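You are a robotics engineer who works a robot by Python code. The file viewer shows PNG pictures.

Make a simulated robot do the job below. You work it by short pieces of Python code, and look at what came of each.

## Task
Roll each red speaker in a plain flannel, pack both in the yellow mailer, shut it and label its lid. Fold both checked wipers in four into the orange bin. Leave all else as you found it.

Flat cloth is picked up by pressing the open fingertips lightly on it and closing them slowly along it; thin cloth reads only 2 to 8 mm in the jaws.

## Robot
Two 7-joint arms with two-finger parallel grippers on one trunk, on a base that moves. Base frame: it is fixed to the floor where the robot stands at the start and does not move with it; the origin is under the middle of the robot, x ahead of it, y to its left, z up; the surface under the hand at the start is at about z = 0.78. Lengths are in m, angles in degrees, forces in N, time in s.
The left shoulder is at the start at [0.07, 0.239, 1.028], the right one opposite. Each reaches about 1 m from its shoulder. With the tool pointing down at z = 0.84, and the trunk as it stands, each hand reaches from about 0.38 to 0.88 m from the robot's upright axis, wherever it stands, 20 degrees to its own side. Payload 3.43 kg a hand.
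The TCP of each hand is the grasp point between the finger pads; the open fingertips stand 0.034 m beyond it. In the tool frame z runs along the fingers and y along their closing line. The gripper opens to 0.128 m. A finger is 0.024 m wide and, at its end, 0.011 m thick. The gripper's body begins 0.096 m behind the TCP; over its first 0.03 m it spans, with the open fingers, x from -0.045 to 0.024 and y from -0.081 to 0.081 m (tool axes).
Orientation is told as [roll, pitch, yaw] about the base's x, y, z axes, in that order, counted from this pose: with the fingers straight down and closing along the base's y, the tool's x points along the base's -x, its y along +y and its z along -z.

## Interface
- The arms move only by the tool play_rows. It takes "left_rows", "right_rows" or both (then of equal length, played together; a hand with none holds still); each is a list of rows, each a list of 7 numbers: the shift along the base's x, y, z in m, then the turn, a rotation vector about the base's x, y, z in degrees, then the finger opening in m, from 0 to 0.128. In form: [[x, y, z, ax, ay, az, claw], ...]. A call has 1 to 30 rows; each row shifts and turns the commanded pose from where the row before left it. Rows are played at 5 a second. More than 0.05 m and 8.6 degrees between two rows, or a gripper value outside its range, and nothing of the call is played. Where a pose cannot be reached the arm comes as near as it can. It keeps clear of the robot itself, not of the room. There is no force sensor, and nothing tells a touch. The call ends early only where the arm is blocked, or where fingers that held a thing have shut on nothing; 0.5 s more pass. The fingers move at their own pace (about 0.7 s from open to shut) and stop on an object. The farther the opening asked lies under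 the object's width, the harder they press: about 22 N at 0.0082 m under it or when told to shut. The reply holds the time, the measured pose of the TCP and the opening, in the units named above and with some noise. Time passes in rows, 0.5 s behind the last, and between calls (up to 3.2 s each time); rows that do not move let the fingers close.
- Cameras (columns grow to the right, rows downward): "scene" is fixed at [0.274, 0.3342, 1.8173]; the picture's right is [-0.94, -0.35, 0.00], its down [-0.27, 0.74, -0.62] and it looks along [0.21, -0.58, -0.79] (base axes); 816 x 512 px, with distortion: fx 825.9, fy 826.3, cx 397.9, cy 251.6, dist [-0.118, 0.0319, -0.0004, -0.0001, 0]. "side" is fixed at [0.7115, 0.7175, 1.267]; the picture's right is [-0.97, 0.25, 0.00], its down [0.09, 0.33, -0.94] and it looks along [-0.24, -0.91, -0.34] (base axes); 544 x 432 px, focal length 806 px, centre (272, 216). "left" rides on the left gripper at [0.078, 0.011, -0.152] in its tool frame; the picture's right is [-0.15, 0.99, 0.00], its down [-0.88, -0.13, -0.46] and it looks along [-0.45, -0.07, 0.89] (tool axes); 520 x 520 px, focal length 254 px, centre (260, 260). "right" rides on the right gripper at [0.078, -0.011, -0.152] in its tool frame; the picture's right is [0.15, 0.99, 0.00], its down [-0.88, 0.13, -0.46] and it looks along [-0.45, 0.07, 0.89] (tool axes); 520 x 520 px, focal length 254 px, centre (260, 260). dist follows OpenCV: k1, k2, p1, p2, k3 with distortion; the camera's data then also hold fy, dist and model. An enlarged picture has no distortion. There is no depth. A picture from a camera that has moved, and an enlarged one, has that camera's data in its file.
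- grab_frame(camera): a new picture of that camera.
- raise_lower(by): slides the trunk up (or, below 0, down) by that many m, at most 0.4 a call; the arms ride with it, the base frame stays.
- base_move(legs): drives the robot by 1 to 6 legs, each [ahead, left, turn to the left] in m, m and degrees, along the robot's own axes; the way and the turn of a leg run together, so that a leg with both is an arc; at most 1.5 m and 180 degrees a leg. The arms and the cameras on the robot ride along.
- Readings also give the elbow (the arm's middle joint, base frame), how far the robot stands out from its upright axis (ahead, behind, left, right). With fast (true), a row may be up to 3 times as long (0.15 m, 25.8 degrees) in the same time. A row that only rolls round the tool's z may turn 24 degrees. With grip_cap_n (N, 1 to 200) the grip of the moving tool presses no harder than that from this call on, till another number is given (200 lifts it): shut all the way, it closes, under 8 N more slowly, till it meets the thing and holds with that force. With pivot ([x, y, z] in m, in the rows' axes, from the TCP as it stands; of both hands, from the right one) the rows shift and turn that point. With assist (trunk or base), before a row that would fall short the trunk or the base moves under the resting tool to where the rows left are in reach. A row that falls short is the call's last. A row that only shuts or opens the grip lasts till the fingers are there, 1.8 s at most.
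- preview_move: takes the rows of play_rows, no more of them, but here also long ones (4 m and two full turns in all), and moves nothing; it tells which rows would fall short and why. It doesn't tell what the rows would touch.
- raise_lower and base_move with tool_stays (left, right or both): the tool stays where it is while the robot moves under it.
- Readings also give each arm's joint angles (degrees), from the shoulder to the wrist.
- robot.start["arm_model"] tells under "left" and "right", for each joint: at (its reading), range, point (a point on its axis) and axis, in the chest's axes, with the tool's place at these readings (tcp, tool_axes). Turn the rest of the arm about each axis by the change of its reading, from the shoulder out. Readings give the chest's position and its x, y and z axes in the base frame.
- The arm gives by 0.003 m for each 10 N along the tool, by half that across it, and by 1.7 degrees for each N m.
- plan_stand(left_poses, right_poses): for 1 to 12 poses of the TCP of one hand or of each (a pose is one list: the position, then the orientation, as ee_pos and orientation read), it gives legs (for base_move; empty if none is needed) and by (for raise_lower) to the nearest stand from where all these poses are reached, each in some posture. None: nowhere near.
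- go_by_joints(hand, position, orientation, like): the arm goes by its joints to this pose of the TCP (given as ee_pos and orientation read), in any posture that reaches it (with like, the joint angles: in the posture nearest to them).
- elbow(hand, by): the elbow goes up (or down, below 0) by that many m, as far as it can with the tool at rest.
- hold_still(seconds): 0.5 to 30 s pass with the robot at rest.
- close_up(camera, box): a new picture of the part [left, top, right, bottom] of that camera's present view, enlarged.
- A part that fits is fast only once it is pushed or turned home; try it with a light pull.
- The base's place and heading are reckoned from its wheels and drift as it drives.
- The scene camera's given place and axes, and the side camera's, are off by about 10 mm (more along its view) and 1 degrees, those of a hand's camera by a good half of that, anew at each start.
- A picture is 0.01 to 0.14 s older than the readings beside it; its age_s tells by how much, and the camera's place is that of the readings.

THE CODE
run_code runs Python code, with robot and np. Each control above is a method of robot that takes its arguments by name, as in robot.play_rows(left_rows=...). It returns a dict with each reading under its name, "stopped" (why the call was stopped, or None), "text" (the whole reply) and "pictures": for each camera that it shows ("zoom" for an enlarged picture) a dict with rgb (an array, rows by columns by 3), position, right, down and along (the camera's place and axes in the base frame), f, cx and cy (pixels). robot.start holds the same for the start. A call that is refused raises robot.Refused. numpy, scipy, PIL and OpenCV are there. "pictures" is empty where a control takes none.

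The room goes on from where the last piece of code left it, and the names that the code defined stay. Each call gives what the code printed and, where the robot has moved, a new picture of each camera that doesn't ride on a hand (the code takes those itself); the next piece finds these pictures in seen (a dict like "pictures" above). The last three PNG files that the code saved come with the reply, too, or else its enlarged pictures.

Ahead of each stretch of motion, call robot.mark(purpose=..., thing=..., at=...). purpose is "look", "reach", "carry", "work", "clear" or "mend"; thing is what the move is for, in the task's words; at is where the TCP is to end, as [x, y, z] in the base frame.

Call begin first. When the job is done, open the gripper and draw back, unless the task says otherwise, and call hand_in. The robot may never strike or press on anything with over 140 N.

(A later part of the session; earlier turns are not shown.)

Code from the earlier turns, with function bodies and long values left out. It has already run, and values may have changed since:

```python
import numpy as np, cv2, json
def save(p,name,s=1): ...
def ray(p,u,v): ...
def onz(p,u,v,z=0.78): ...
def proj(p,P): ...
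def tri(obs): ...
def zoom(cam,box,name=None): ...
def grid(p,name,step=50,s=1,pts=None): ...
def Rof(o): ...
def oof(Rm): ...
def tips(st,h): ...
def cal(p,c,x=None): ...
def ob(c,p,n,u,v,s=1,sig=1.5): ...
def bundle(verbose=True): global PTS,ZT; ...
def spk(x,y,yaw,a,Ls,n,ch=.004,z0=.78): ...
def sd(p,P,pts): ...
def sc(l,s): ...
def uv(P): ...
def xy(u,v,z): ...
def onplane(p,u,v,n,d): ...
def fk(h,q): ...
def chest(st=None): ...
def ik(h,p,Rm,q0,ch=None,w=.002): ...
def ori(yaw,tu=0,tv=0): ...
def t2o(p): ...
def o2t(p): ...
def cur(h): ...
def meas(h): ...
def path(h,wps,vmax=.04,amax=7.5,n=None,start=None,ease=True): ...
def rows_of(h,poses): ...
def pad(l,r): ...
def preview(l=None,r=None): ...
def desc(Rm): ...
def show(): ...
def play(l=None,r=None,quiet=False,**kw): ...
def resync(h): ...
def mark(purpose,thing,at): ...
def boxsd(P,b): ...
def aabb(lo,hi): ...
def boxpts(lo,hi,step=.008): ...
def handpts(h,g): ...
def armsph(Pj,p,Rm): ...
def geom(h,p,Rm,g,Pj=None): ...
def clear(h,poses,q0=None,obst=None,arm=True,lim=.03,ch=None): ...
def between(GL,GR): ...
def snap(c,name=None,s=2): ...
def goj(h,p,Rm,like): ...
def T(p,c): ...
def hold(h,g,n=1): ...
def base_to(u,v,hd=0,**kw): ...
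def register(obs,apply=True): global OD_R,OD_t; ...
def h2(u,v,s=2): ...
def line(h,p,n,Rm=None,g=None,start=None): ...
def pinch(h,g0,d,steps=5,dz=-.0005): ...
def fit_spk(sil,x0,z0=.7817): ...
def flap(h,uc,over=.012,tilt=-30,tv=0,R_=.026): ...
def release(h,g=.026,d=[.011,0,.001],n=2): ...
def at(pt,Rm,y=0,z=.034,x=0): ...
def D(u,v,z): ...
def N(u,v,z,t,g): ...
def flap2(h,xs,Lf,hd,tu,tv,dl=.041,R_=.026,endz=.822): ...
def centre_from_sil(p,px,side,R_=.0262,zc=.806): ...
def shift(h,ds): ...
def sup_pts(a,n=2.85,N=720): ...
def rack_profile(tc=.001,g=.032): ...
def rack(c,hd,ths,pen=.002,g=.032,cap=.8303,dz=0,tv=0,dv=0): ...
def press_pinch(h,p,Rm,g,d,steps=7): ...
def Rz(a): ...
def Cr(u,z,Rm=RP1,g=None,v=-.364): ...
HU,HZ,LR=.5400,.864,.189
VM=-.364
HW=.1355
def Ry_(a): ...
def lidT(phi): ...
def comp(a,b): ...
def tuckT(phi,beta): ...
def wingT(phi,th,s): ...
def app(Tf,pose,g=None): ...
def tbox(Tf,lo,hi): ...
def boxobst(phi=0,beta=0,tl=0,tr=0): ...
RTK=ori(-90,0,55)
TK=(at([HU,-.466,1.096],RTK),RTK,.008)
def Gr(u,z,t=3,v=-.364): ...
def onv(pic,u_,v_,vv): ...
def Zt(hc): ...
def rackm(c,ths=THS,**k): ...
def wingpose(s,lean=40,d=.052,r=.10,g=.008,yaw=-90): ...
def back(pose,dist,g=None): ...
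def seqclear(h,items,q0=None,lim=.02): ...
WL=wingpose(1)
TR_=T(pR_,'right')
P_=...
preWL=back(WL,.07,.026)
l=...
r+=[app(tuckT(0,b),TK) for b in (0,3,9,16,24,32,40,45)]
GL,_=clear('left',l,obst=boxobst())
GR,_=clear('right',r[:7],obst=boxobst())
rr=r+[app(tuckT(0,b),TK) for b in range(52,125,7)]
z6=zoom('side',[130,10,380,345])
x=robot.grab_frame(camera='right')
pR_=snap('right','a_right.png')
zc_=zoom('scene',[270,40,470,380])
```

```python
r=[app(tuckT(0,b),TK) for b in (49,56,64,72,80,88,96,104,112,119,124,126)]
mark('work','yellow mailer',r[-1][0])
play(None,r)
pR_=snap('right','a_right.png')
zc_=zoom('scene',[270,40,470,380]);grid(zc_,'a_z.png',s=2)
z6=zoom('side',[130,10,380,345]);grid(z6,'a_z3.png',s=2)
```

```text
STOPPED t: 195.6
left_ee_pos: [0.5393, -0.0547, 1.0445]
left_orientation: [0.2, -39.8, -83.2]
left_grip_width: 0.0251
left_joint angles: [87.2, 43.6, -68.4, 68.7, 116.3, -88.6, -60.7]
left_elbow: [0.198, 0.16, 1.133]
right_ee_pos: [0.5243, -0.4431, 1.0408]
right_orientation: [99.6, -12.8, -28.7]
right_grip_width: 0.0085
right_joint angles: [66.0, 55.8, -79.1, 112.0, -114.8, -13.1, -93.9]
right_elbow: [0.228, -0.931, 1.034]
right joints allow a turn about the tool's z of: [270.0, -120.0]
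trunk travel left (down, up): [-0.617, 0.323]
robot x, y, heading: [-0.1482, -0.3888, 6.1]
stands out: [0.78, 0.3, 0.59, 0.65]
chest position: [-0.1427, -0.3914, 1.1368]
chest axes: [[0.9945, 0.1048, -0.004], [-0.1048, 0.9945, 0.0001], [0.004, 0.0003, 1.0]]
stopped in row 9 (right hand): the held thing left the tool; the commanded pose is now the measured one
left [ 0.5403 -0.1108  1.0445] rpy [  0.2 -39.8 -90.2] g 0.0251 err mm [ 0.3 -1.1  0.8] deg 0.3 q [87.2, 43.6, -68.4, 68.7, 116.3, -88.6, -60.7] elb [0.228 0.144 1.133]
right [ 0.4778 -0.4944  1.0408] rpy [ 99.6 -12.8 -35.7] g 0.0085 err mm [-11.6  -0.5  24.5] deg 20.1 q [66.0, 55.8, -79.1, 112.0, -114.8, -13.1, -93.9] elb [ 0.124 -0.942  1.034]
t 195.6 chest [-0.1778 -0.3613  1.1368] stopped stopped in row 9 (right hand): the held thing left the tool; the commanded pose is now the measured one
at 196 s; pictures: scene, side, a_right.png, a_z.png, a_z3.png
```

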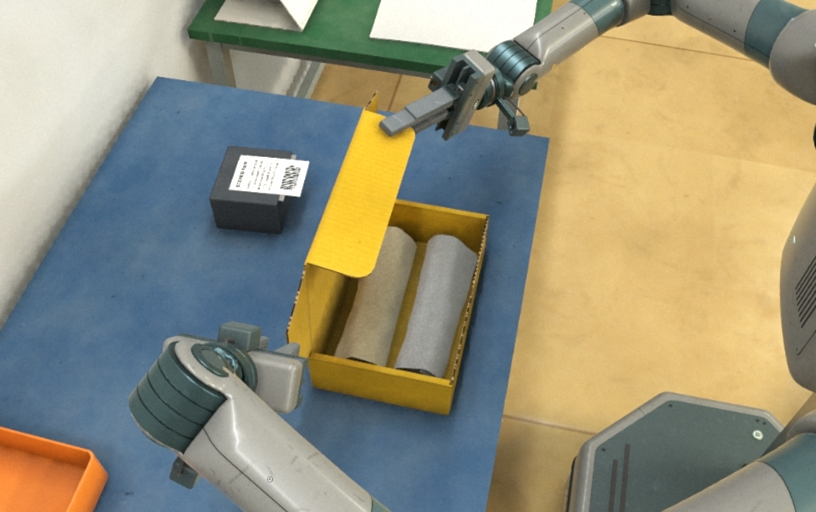

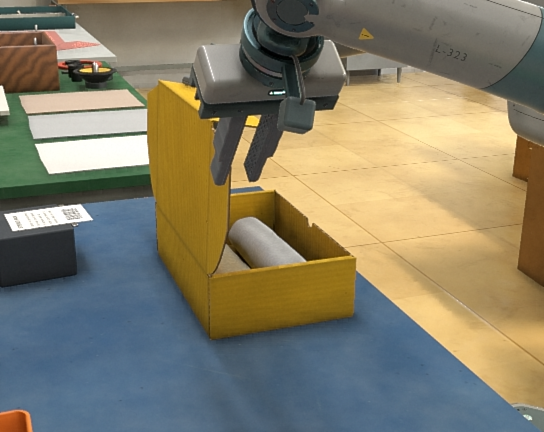

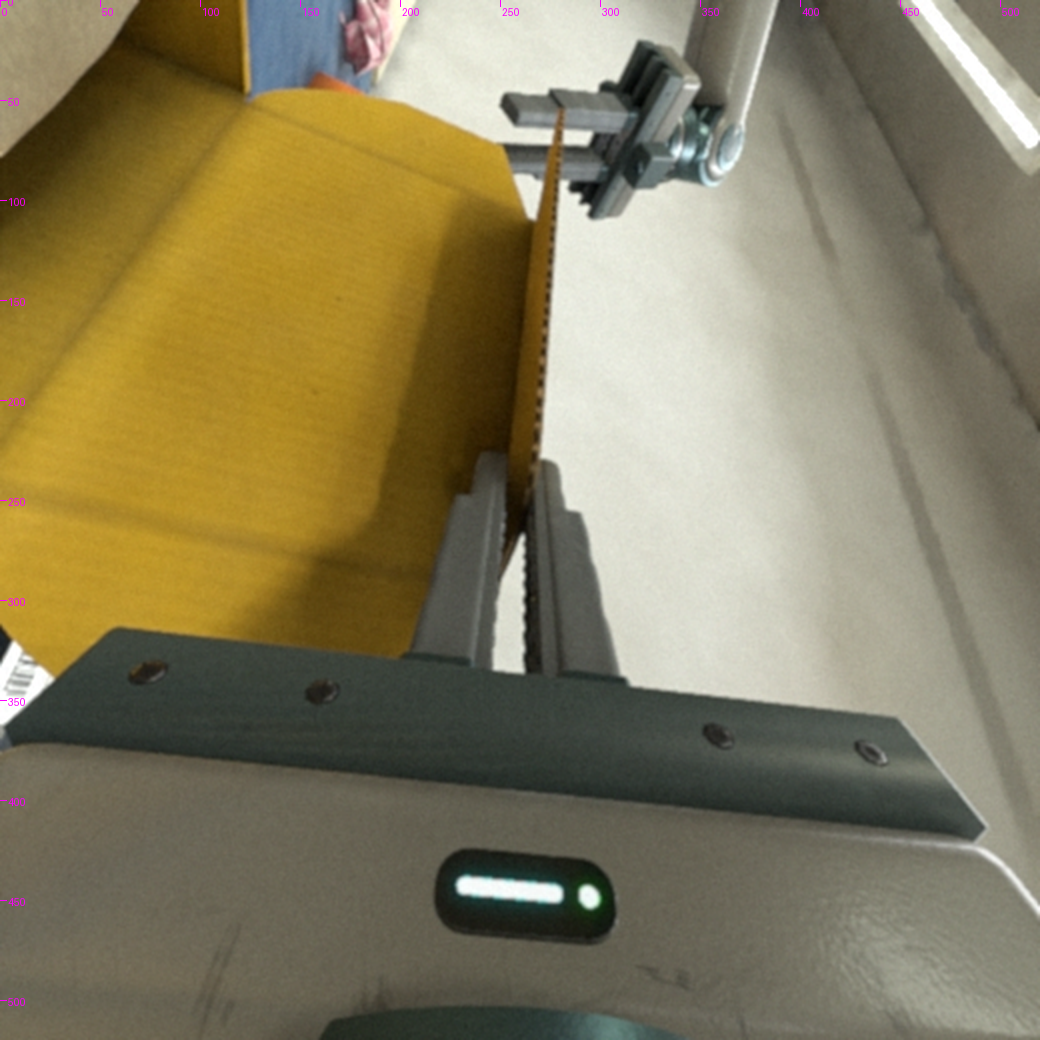

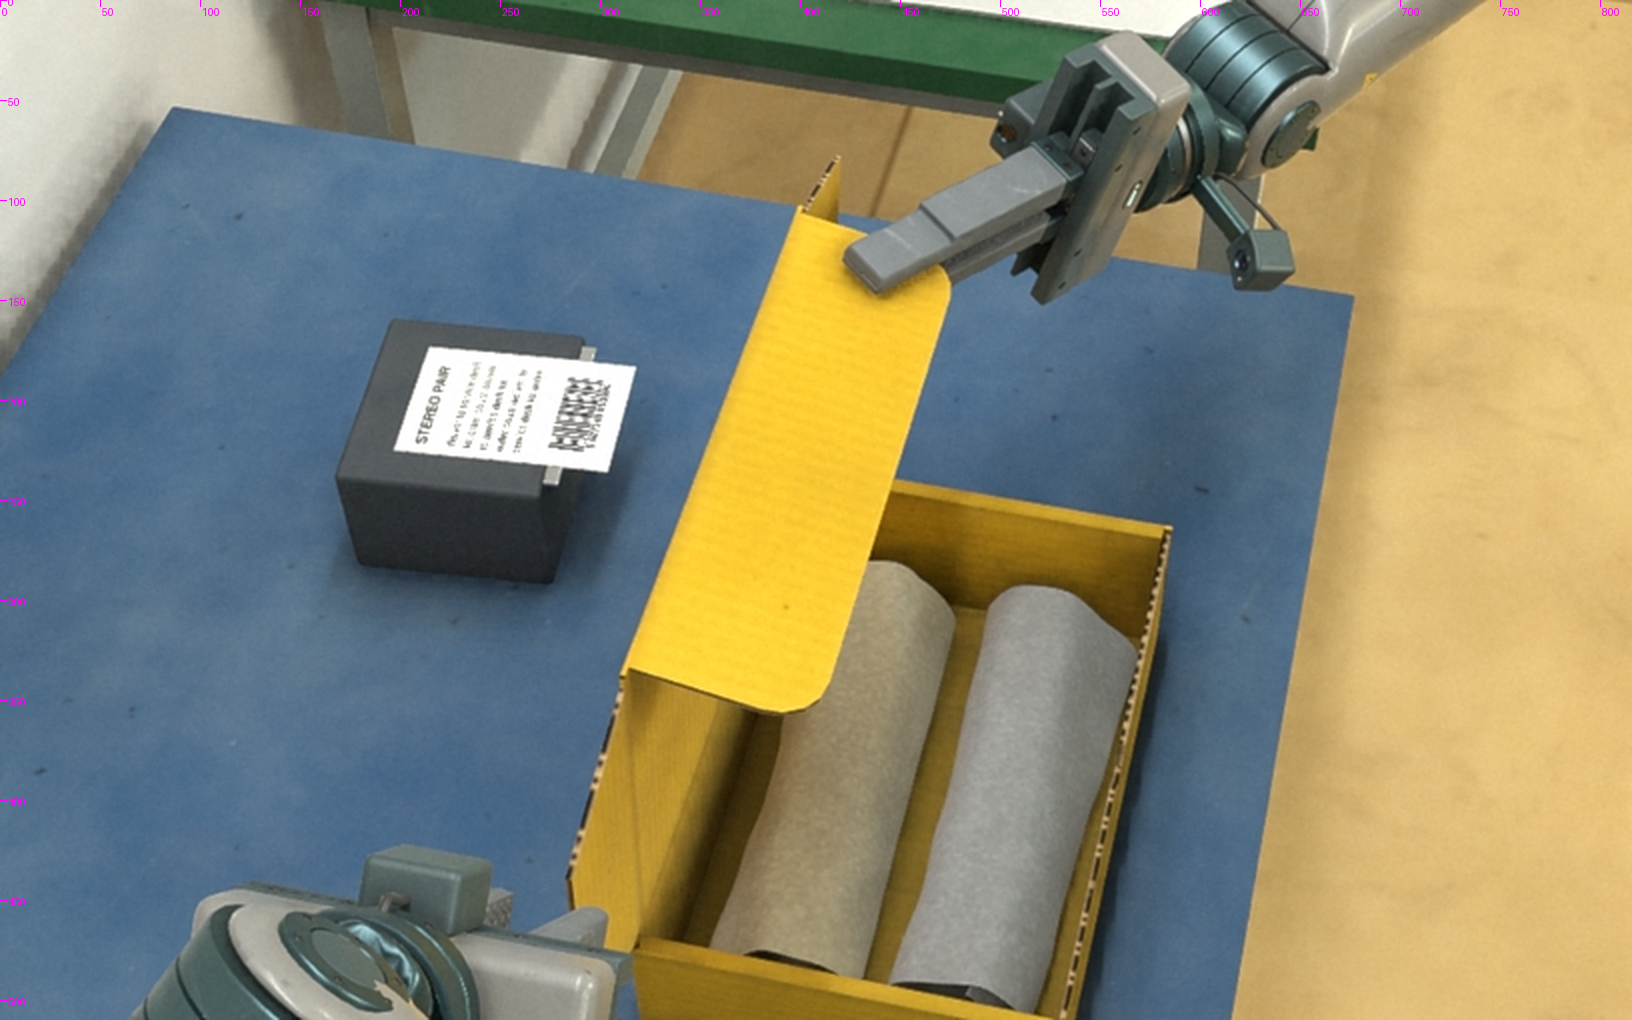

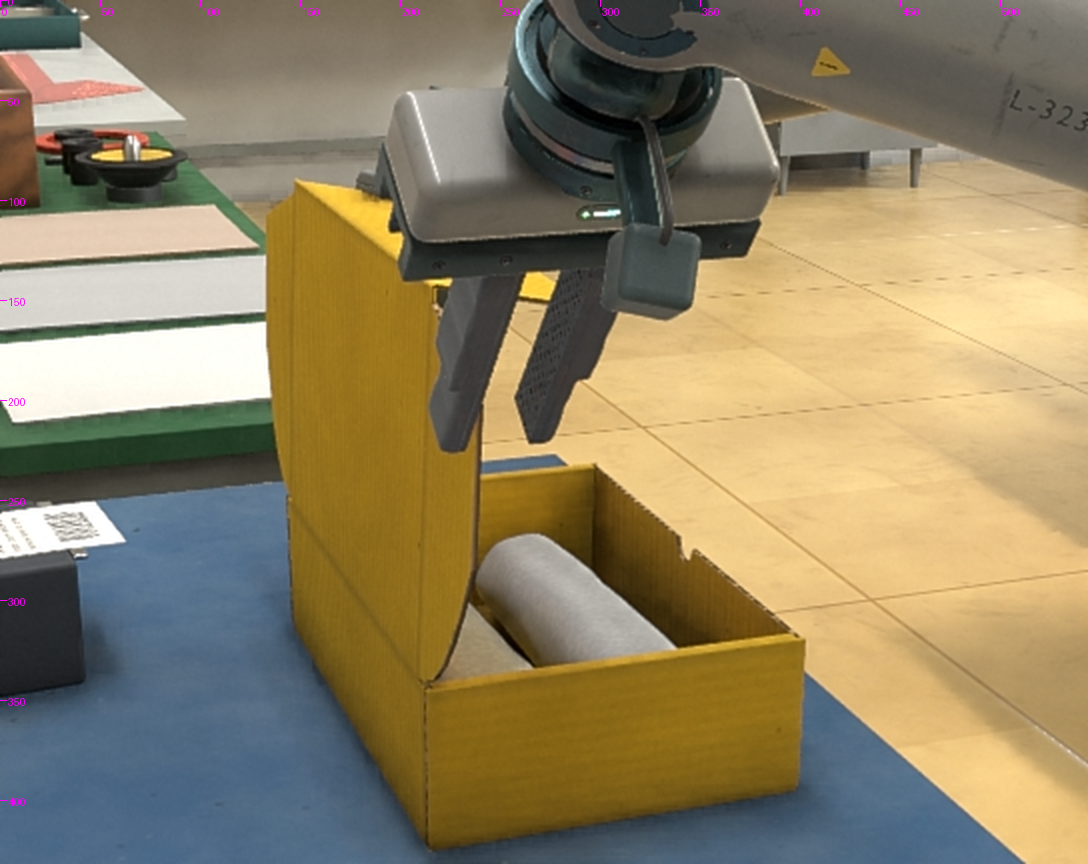

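```python
resync('right');print(cur('right'),cur('left'))
TKo=(TK[0],TK[1],.012)
r=[app(tuckT(1,b),TKo) for b in (111,118,125,130,132)]
mark('work','yellow mailer',r[-1][0])
play(None,r)
pR0=snap('right','a_right0.png')
r=[app(tuckT(1,b),TKo,g) for b,g in ((128,.026),(122,.04),(118,.05))]
play(None,r)
pR_=snap('right','a_right.png')
zc_=zoom('scene',[270,40,470,380]);grid(zc_,'a_z.png',s=2)
```

```text
(array([ 0.4778, -0.4944,  1.0408]), array([[-0.7915, -0.2747,  0.546 ],
       [ 0.5696, -0.0078,  0.8219],
       [-0.2215,  0.9615,  0.1626]]), 0.008) (array([ 0.54  , -0.1097,  1.0437]), array([[-0.    ,  1.    , -0.    ],
       [ 0.766 ,  0.    , -0.6428],
       [-0.6428, -0.    , -0.766 ]]), 0.026)
left [ 0.54   -0.1107  1.0447] rpy [  0.2 -39.8 -90.3] g 0.0251 err mm [-0.  -1.1  1. ] deg 0.3 q [87.2, 43.6, -68.4, 68.8, 116.3, -88.6, -60.7] elb [0.228 0.144 1.133]
right [ 0.4901 -0.4936  1.0118] rpy [118.6 -33.9 -44.1] g 0.0136 err mm [-0.9  0.3  1.5] deg 0.4 q [61.2, 49.4, -81.6, 98.0, -133.1, -37.2, -103.4] elb [ 0.146 -0.911  0.995]
t 197.2 chest [-0.1782 -0.3613  1.1369] stopped None
left [ 0.5404 -0.1106  1.0445] rpy [  0.2 -39.8 -90.2] g 0.0251 err mm [ 0.4 -0.9  0.8] deg 0.3 q [87.2, 43.6, -68.4, 68.8, 116.3, -88.6, -60.7] elb [0.228 0.144 1.133]
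right [ 0.4832 -0.4937  1.021 ] rpy [107.4 -23.3 -38.6] g 0.0503 err mm [ 1.2  0.2 -1.7] deg 0.2 q [62.6, 53.1, -80.3, 106.3, -124.5, -24.2, -98.6] elb [ 0.131 -0.93   1.012]
t 198.4 chest [-0.1776 -0.3612  1.1368] stopped None
at 198 s; pictures: scene, side, a_right0.png, a_right.png, a_z.png
```

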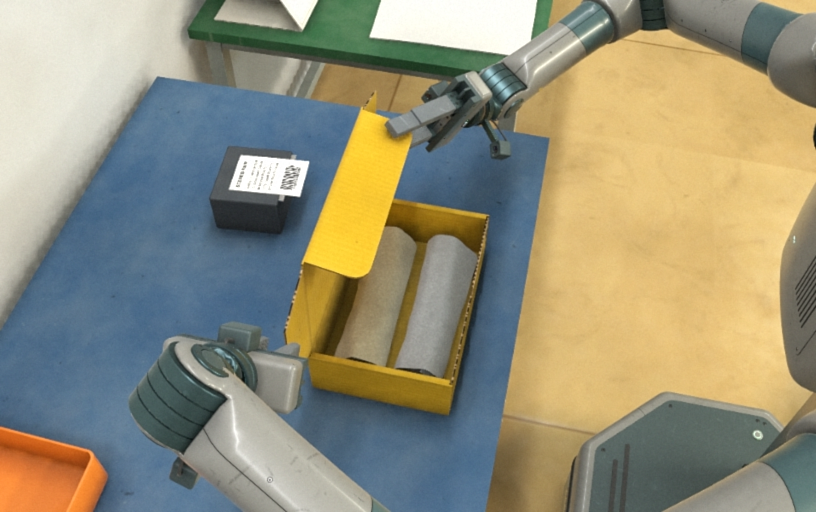

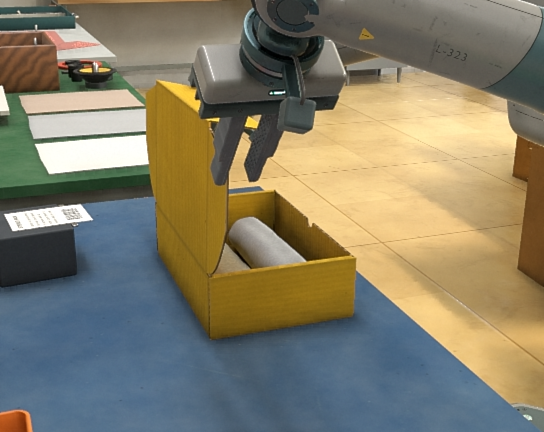

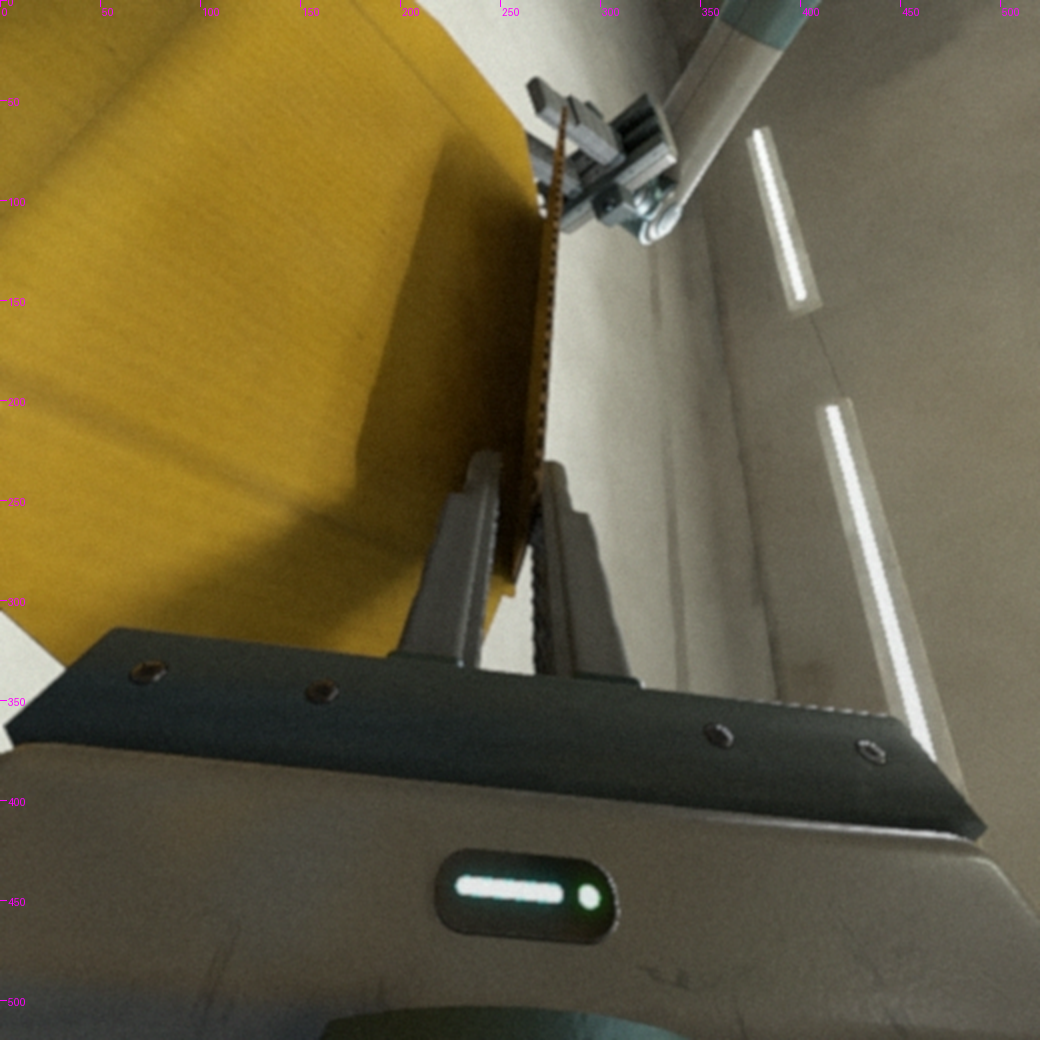

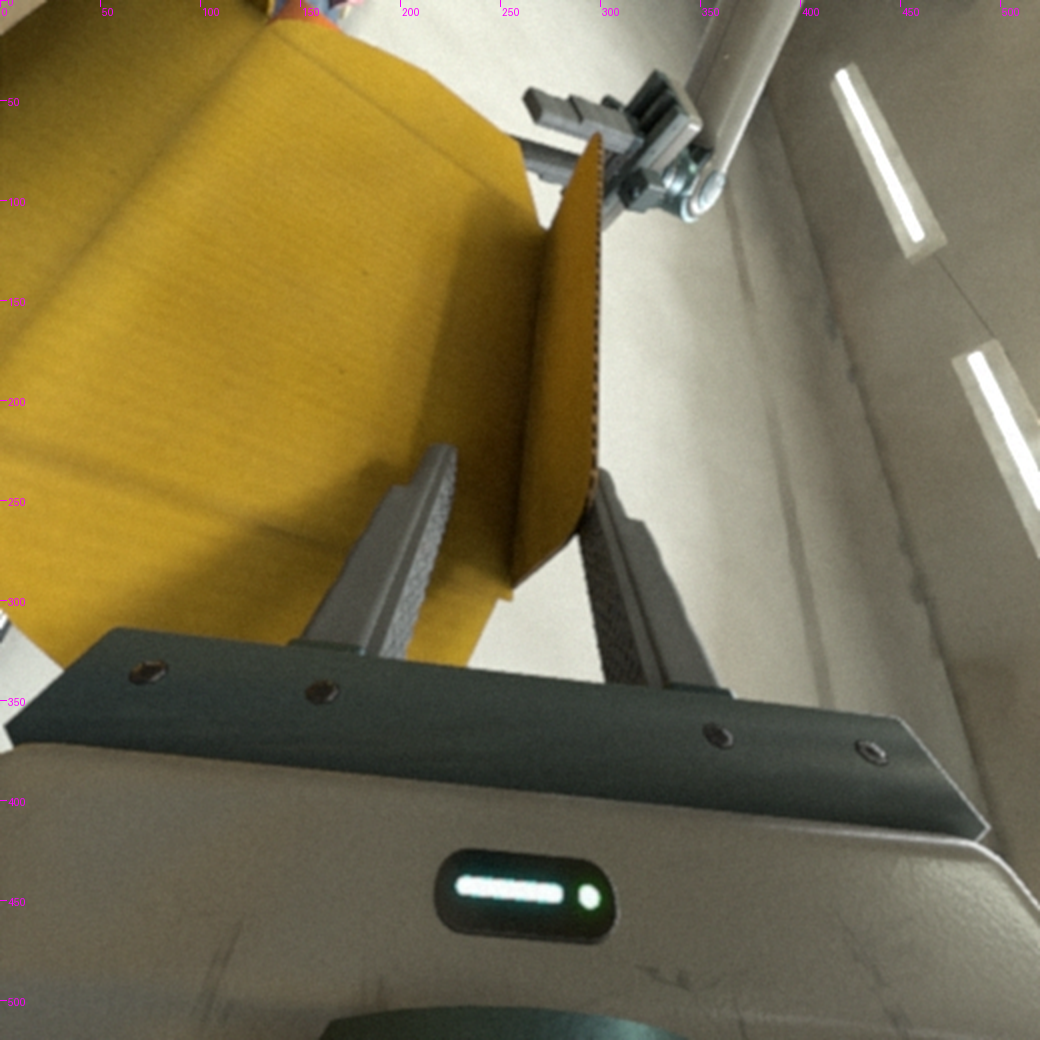

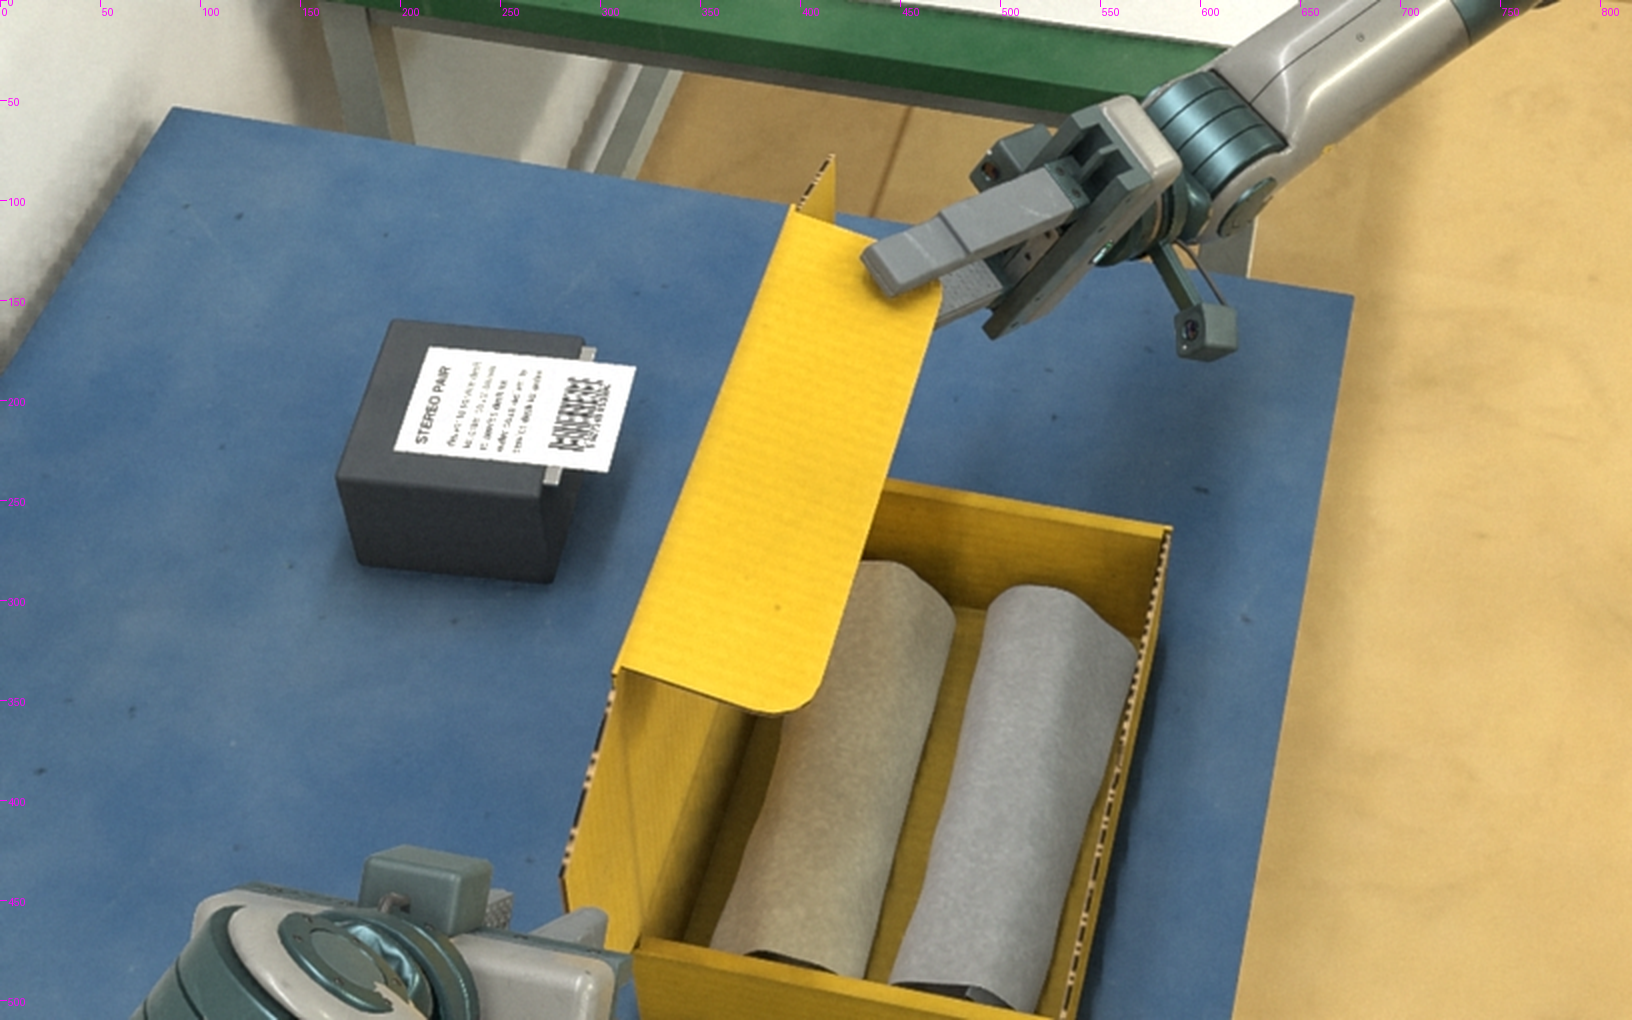

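```python
show()
r=[app(tuckT(1,b),TKo,g) for b,g in ((111,.056),(103,.062),(96,.066),(92,.068))]
mark('work','yellow mailer',r[-1][0])
play(None,r)
pR_=snap('right','a_right.png')
zc_=zoom('scene',[270,40,470,380]);grid(zc_,'a_z.png',s=2)
```

```text
left [ 0.5404 -0.1106  1.0445] rpy [  0.2 -39.8 -90.2] g 0.0251 err mm [ 0.4 -0.9  0.8] deg 0.3 q [87.2, 43.6, -68.4, 68.8, 116.3, -88.6, -60.7] elb [0.228 0.144 1.133]
right [ 0.4832 -0.4937  1.021 ] rpy [107.4 -23.3 -38.6] g 0.0503 err mm [ 1.2  0.2 -1.7] deg 0.2 q [62.6, 53.1, -80.3, 106.3, -124.5, -24.2, -98.6] elb [ 0.131 -0.93   1.012]
t 198.4 chest [-0.1776 -0.3612  1.1368] stopped None
left [ 0.5403 -0.1108  1.0445] rpy [  0.2 -39.8 -90.2] g 0.0251 err mm [ 0.3 -1.1  0.8] deg 0.3 q [87.2, 43.6, -68.4, 68.8, 116.3, -88.6, -60.7] elb [0.228 0.144 1.133]
right [ 0.4763 -0.4947  1.0476] rpy [ 91.4  -2.2 -35.1] g 0.0665 err mm [ 2.  -0.9 -2.1] deg 0.4 q [63.3, 56.2, -69.7, 115.4, -106.8, 2.5, -89.7] elb [ 0.117 -0.946  1.029]
t 199.7 chest [-0.1776 -0.3612  1.1369] stopped None
at 200 s; pictures: scene, side, a_right.png, a_z.png
```

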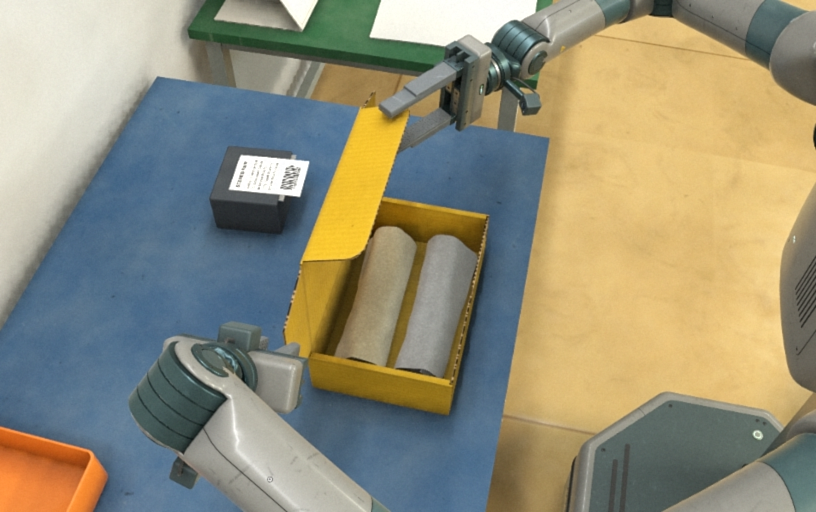

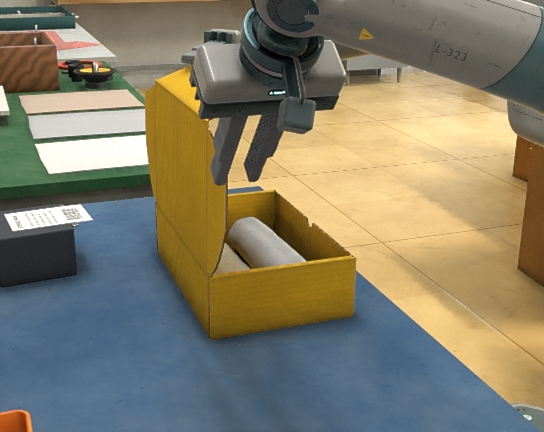

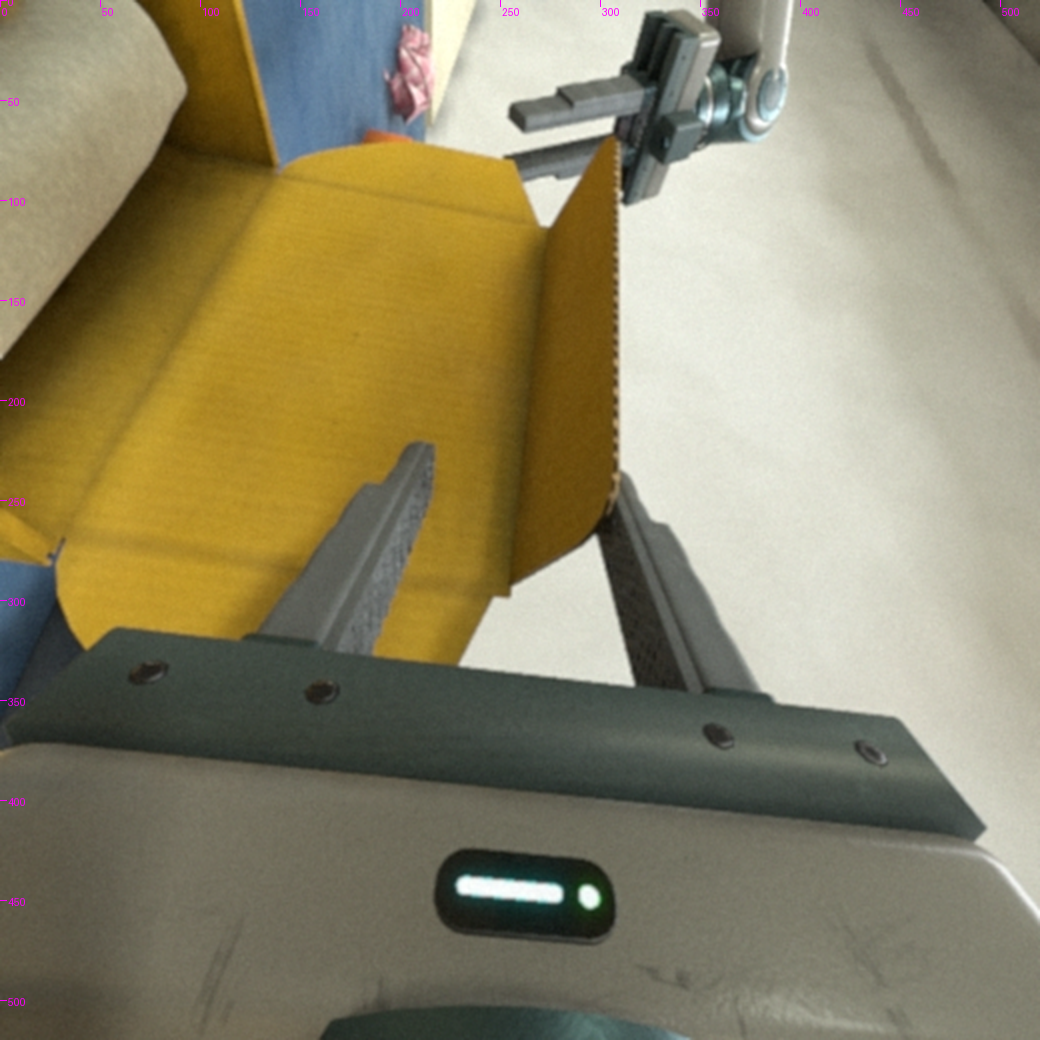

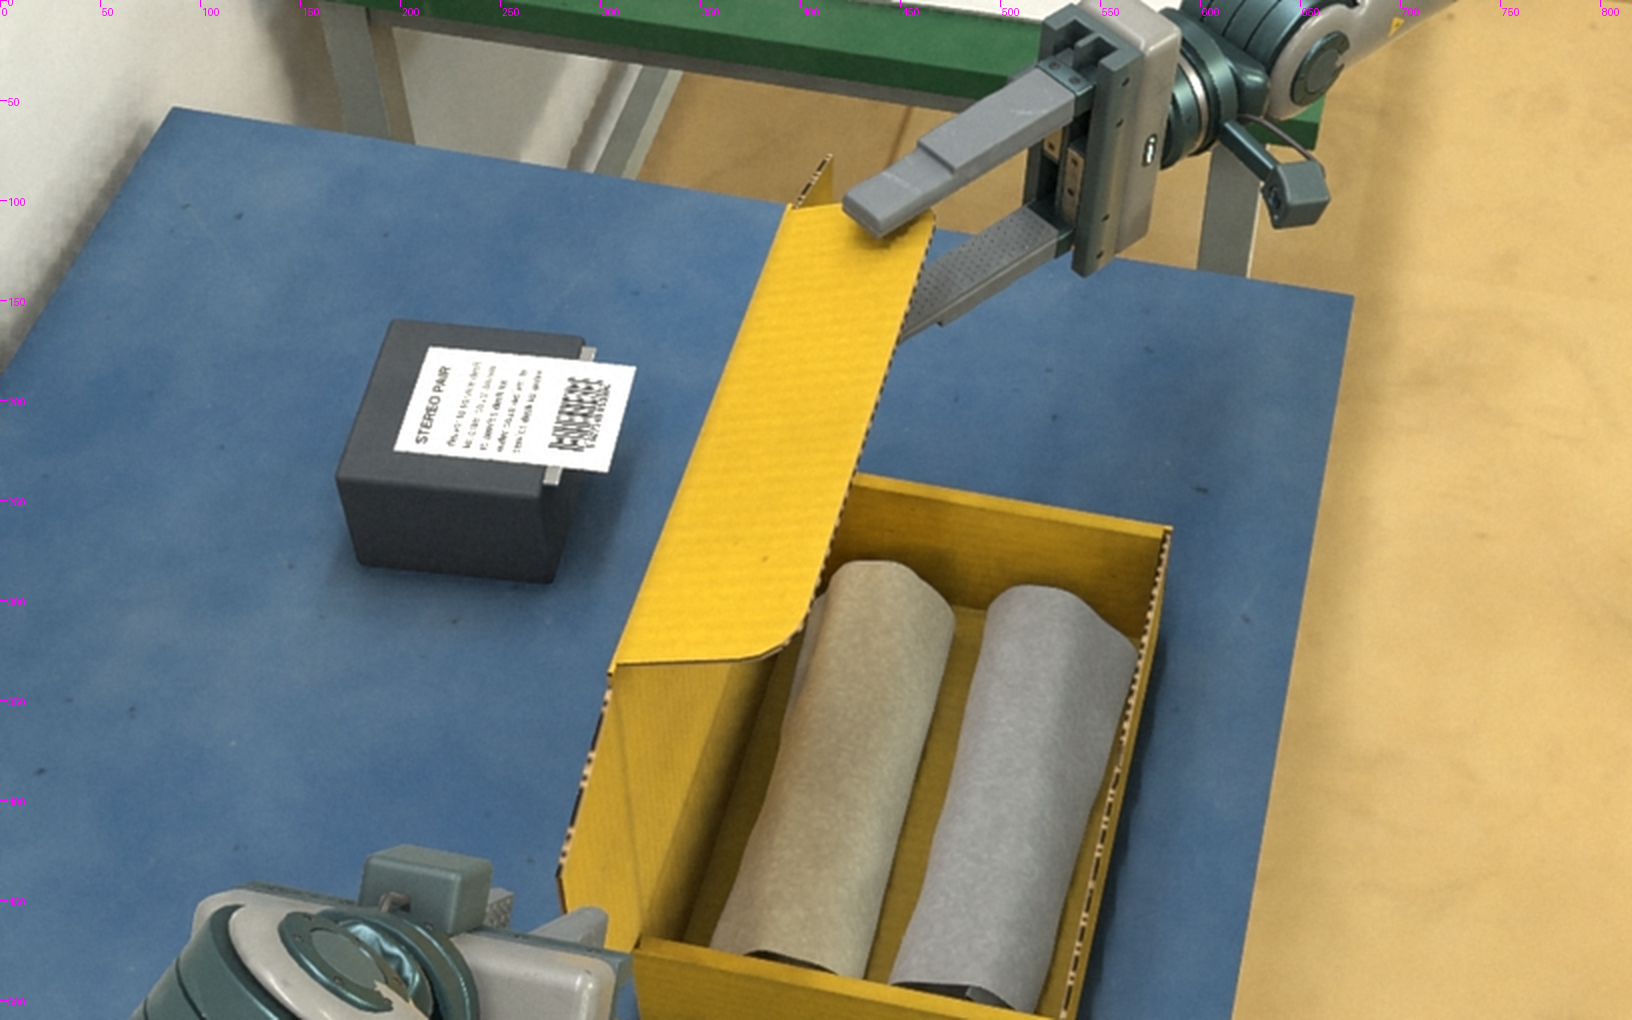

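```python
r=[app(tuckT(1,b),TKo,.066) for b in (87,79,71,63,56,52)]
mark('clear','yellow mailer',r[-1][0])
play(None,r)
pR_=snap('right','a_right.png')
zc_=zoom('scene',[270,40,470,380]);grid(zc_,'a_z.png',s=2)
```

```text
left [ 0.5403 -0.1106  1.0444] rpy [  0.2 -39.8 -90.2] g 0.0251 err mm [ 0.3 -0.9  0.7] deg 0.3 q [87.2, 43.6, -68.4, 68.9, 116.3, -88.6, -60.7] elb [0.228 0.145 1.133]
right [ 0.488  -0.4934  1.0894] rpy [ 66.1  29.7 -41.5] g 0.0665 err mm [ 1.2  0.4 -1.2] deg 0.5 q [76.1, 52.4, -64.6, 109.5, -82.5, 37.4, -69.4] elb [ 0.158 -0.928  1.083]
t 201.4 chest [-0.1774 -0.3611  1.137 ] stopped None
at 201 s; pictures: scene, side, a_right.png, a_z.png
```

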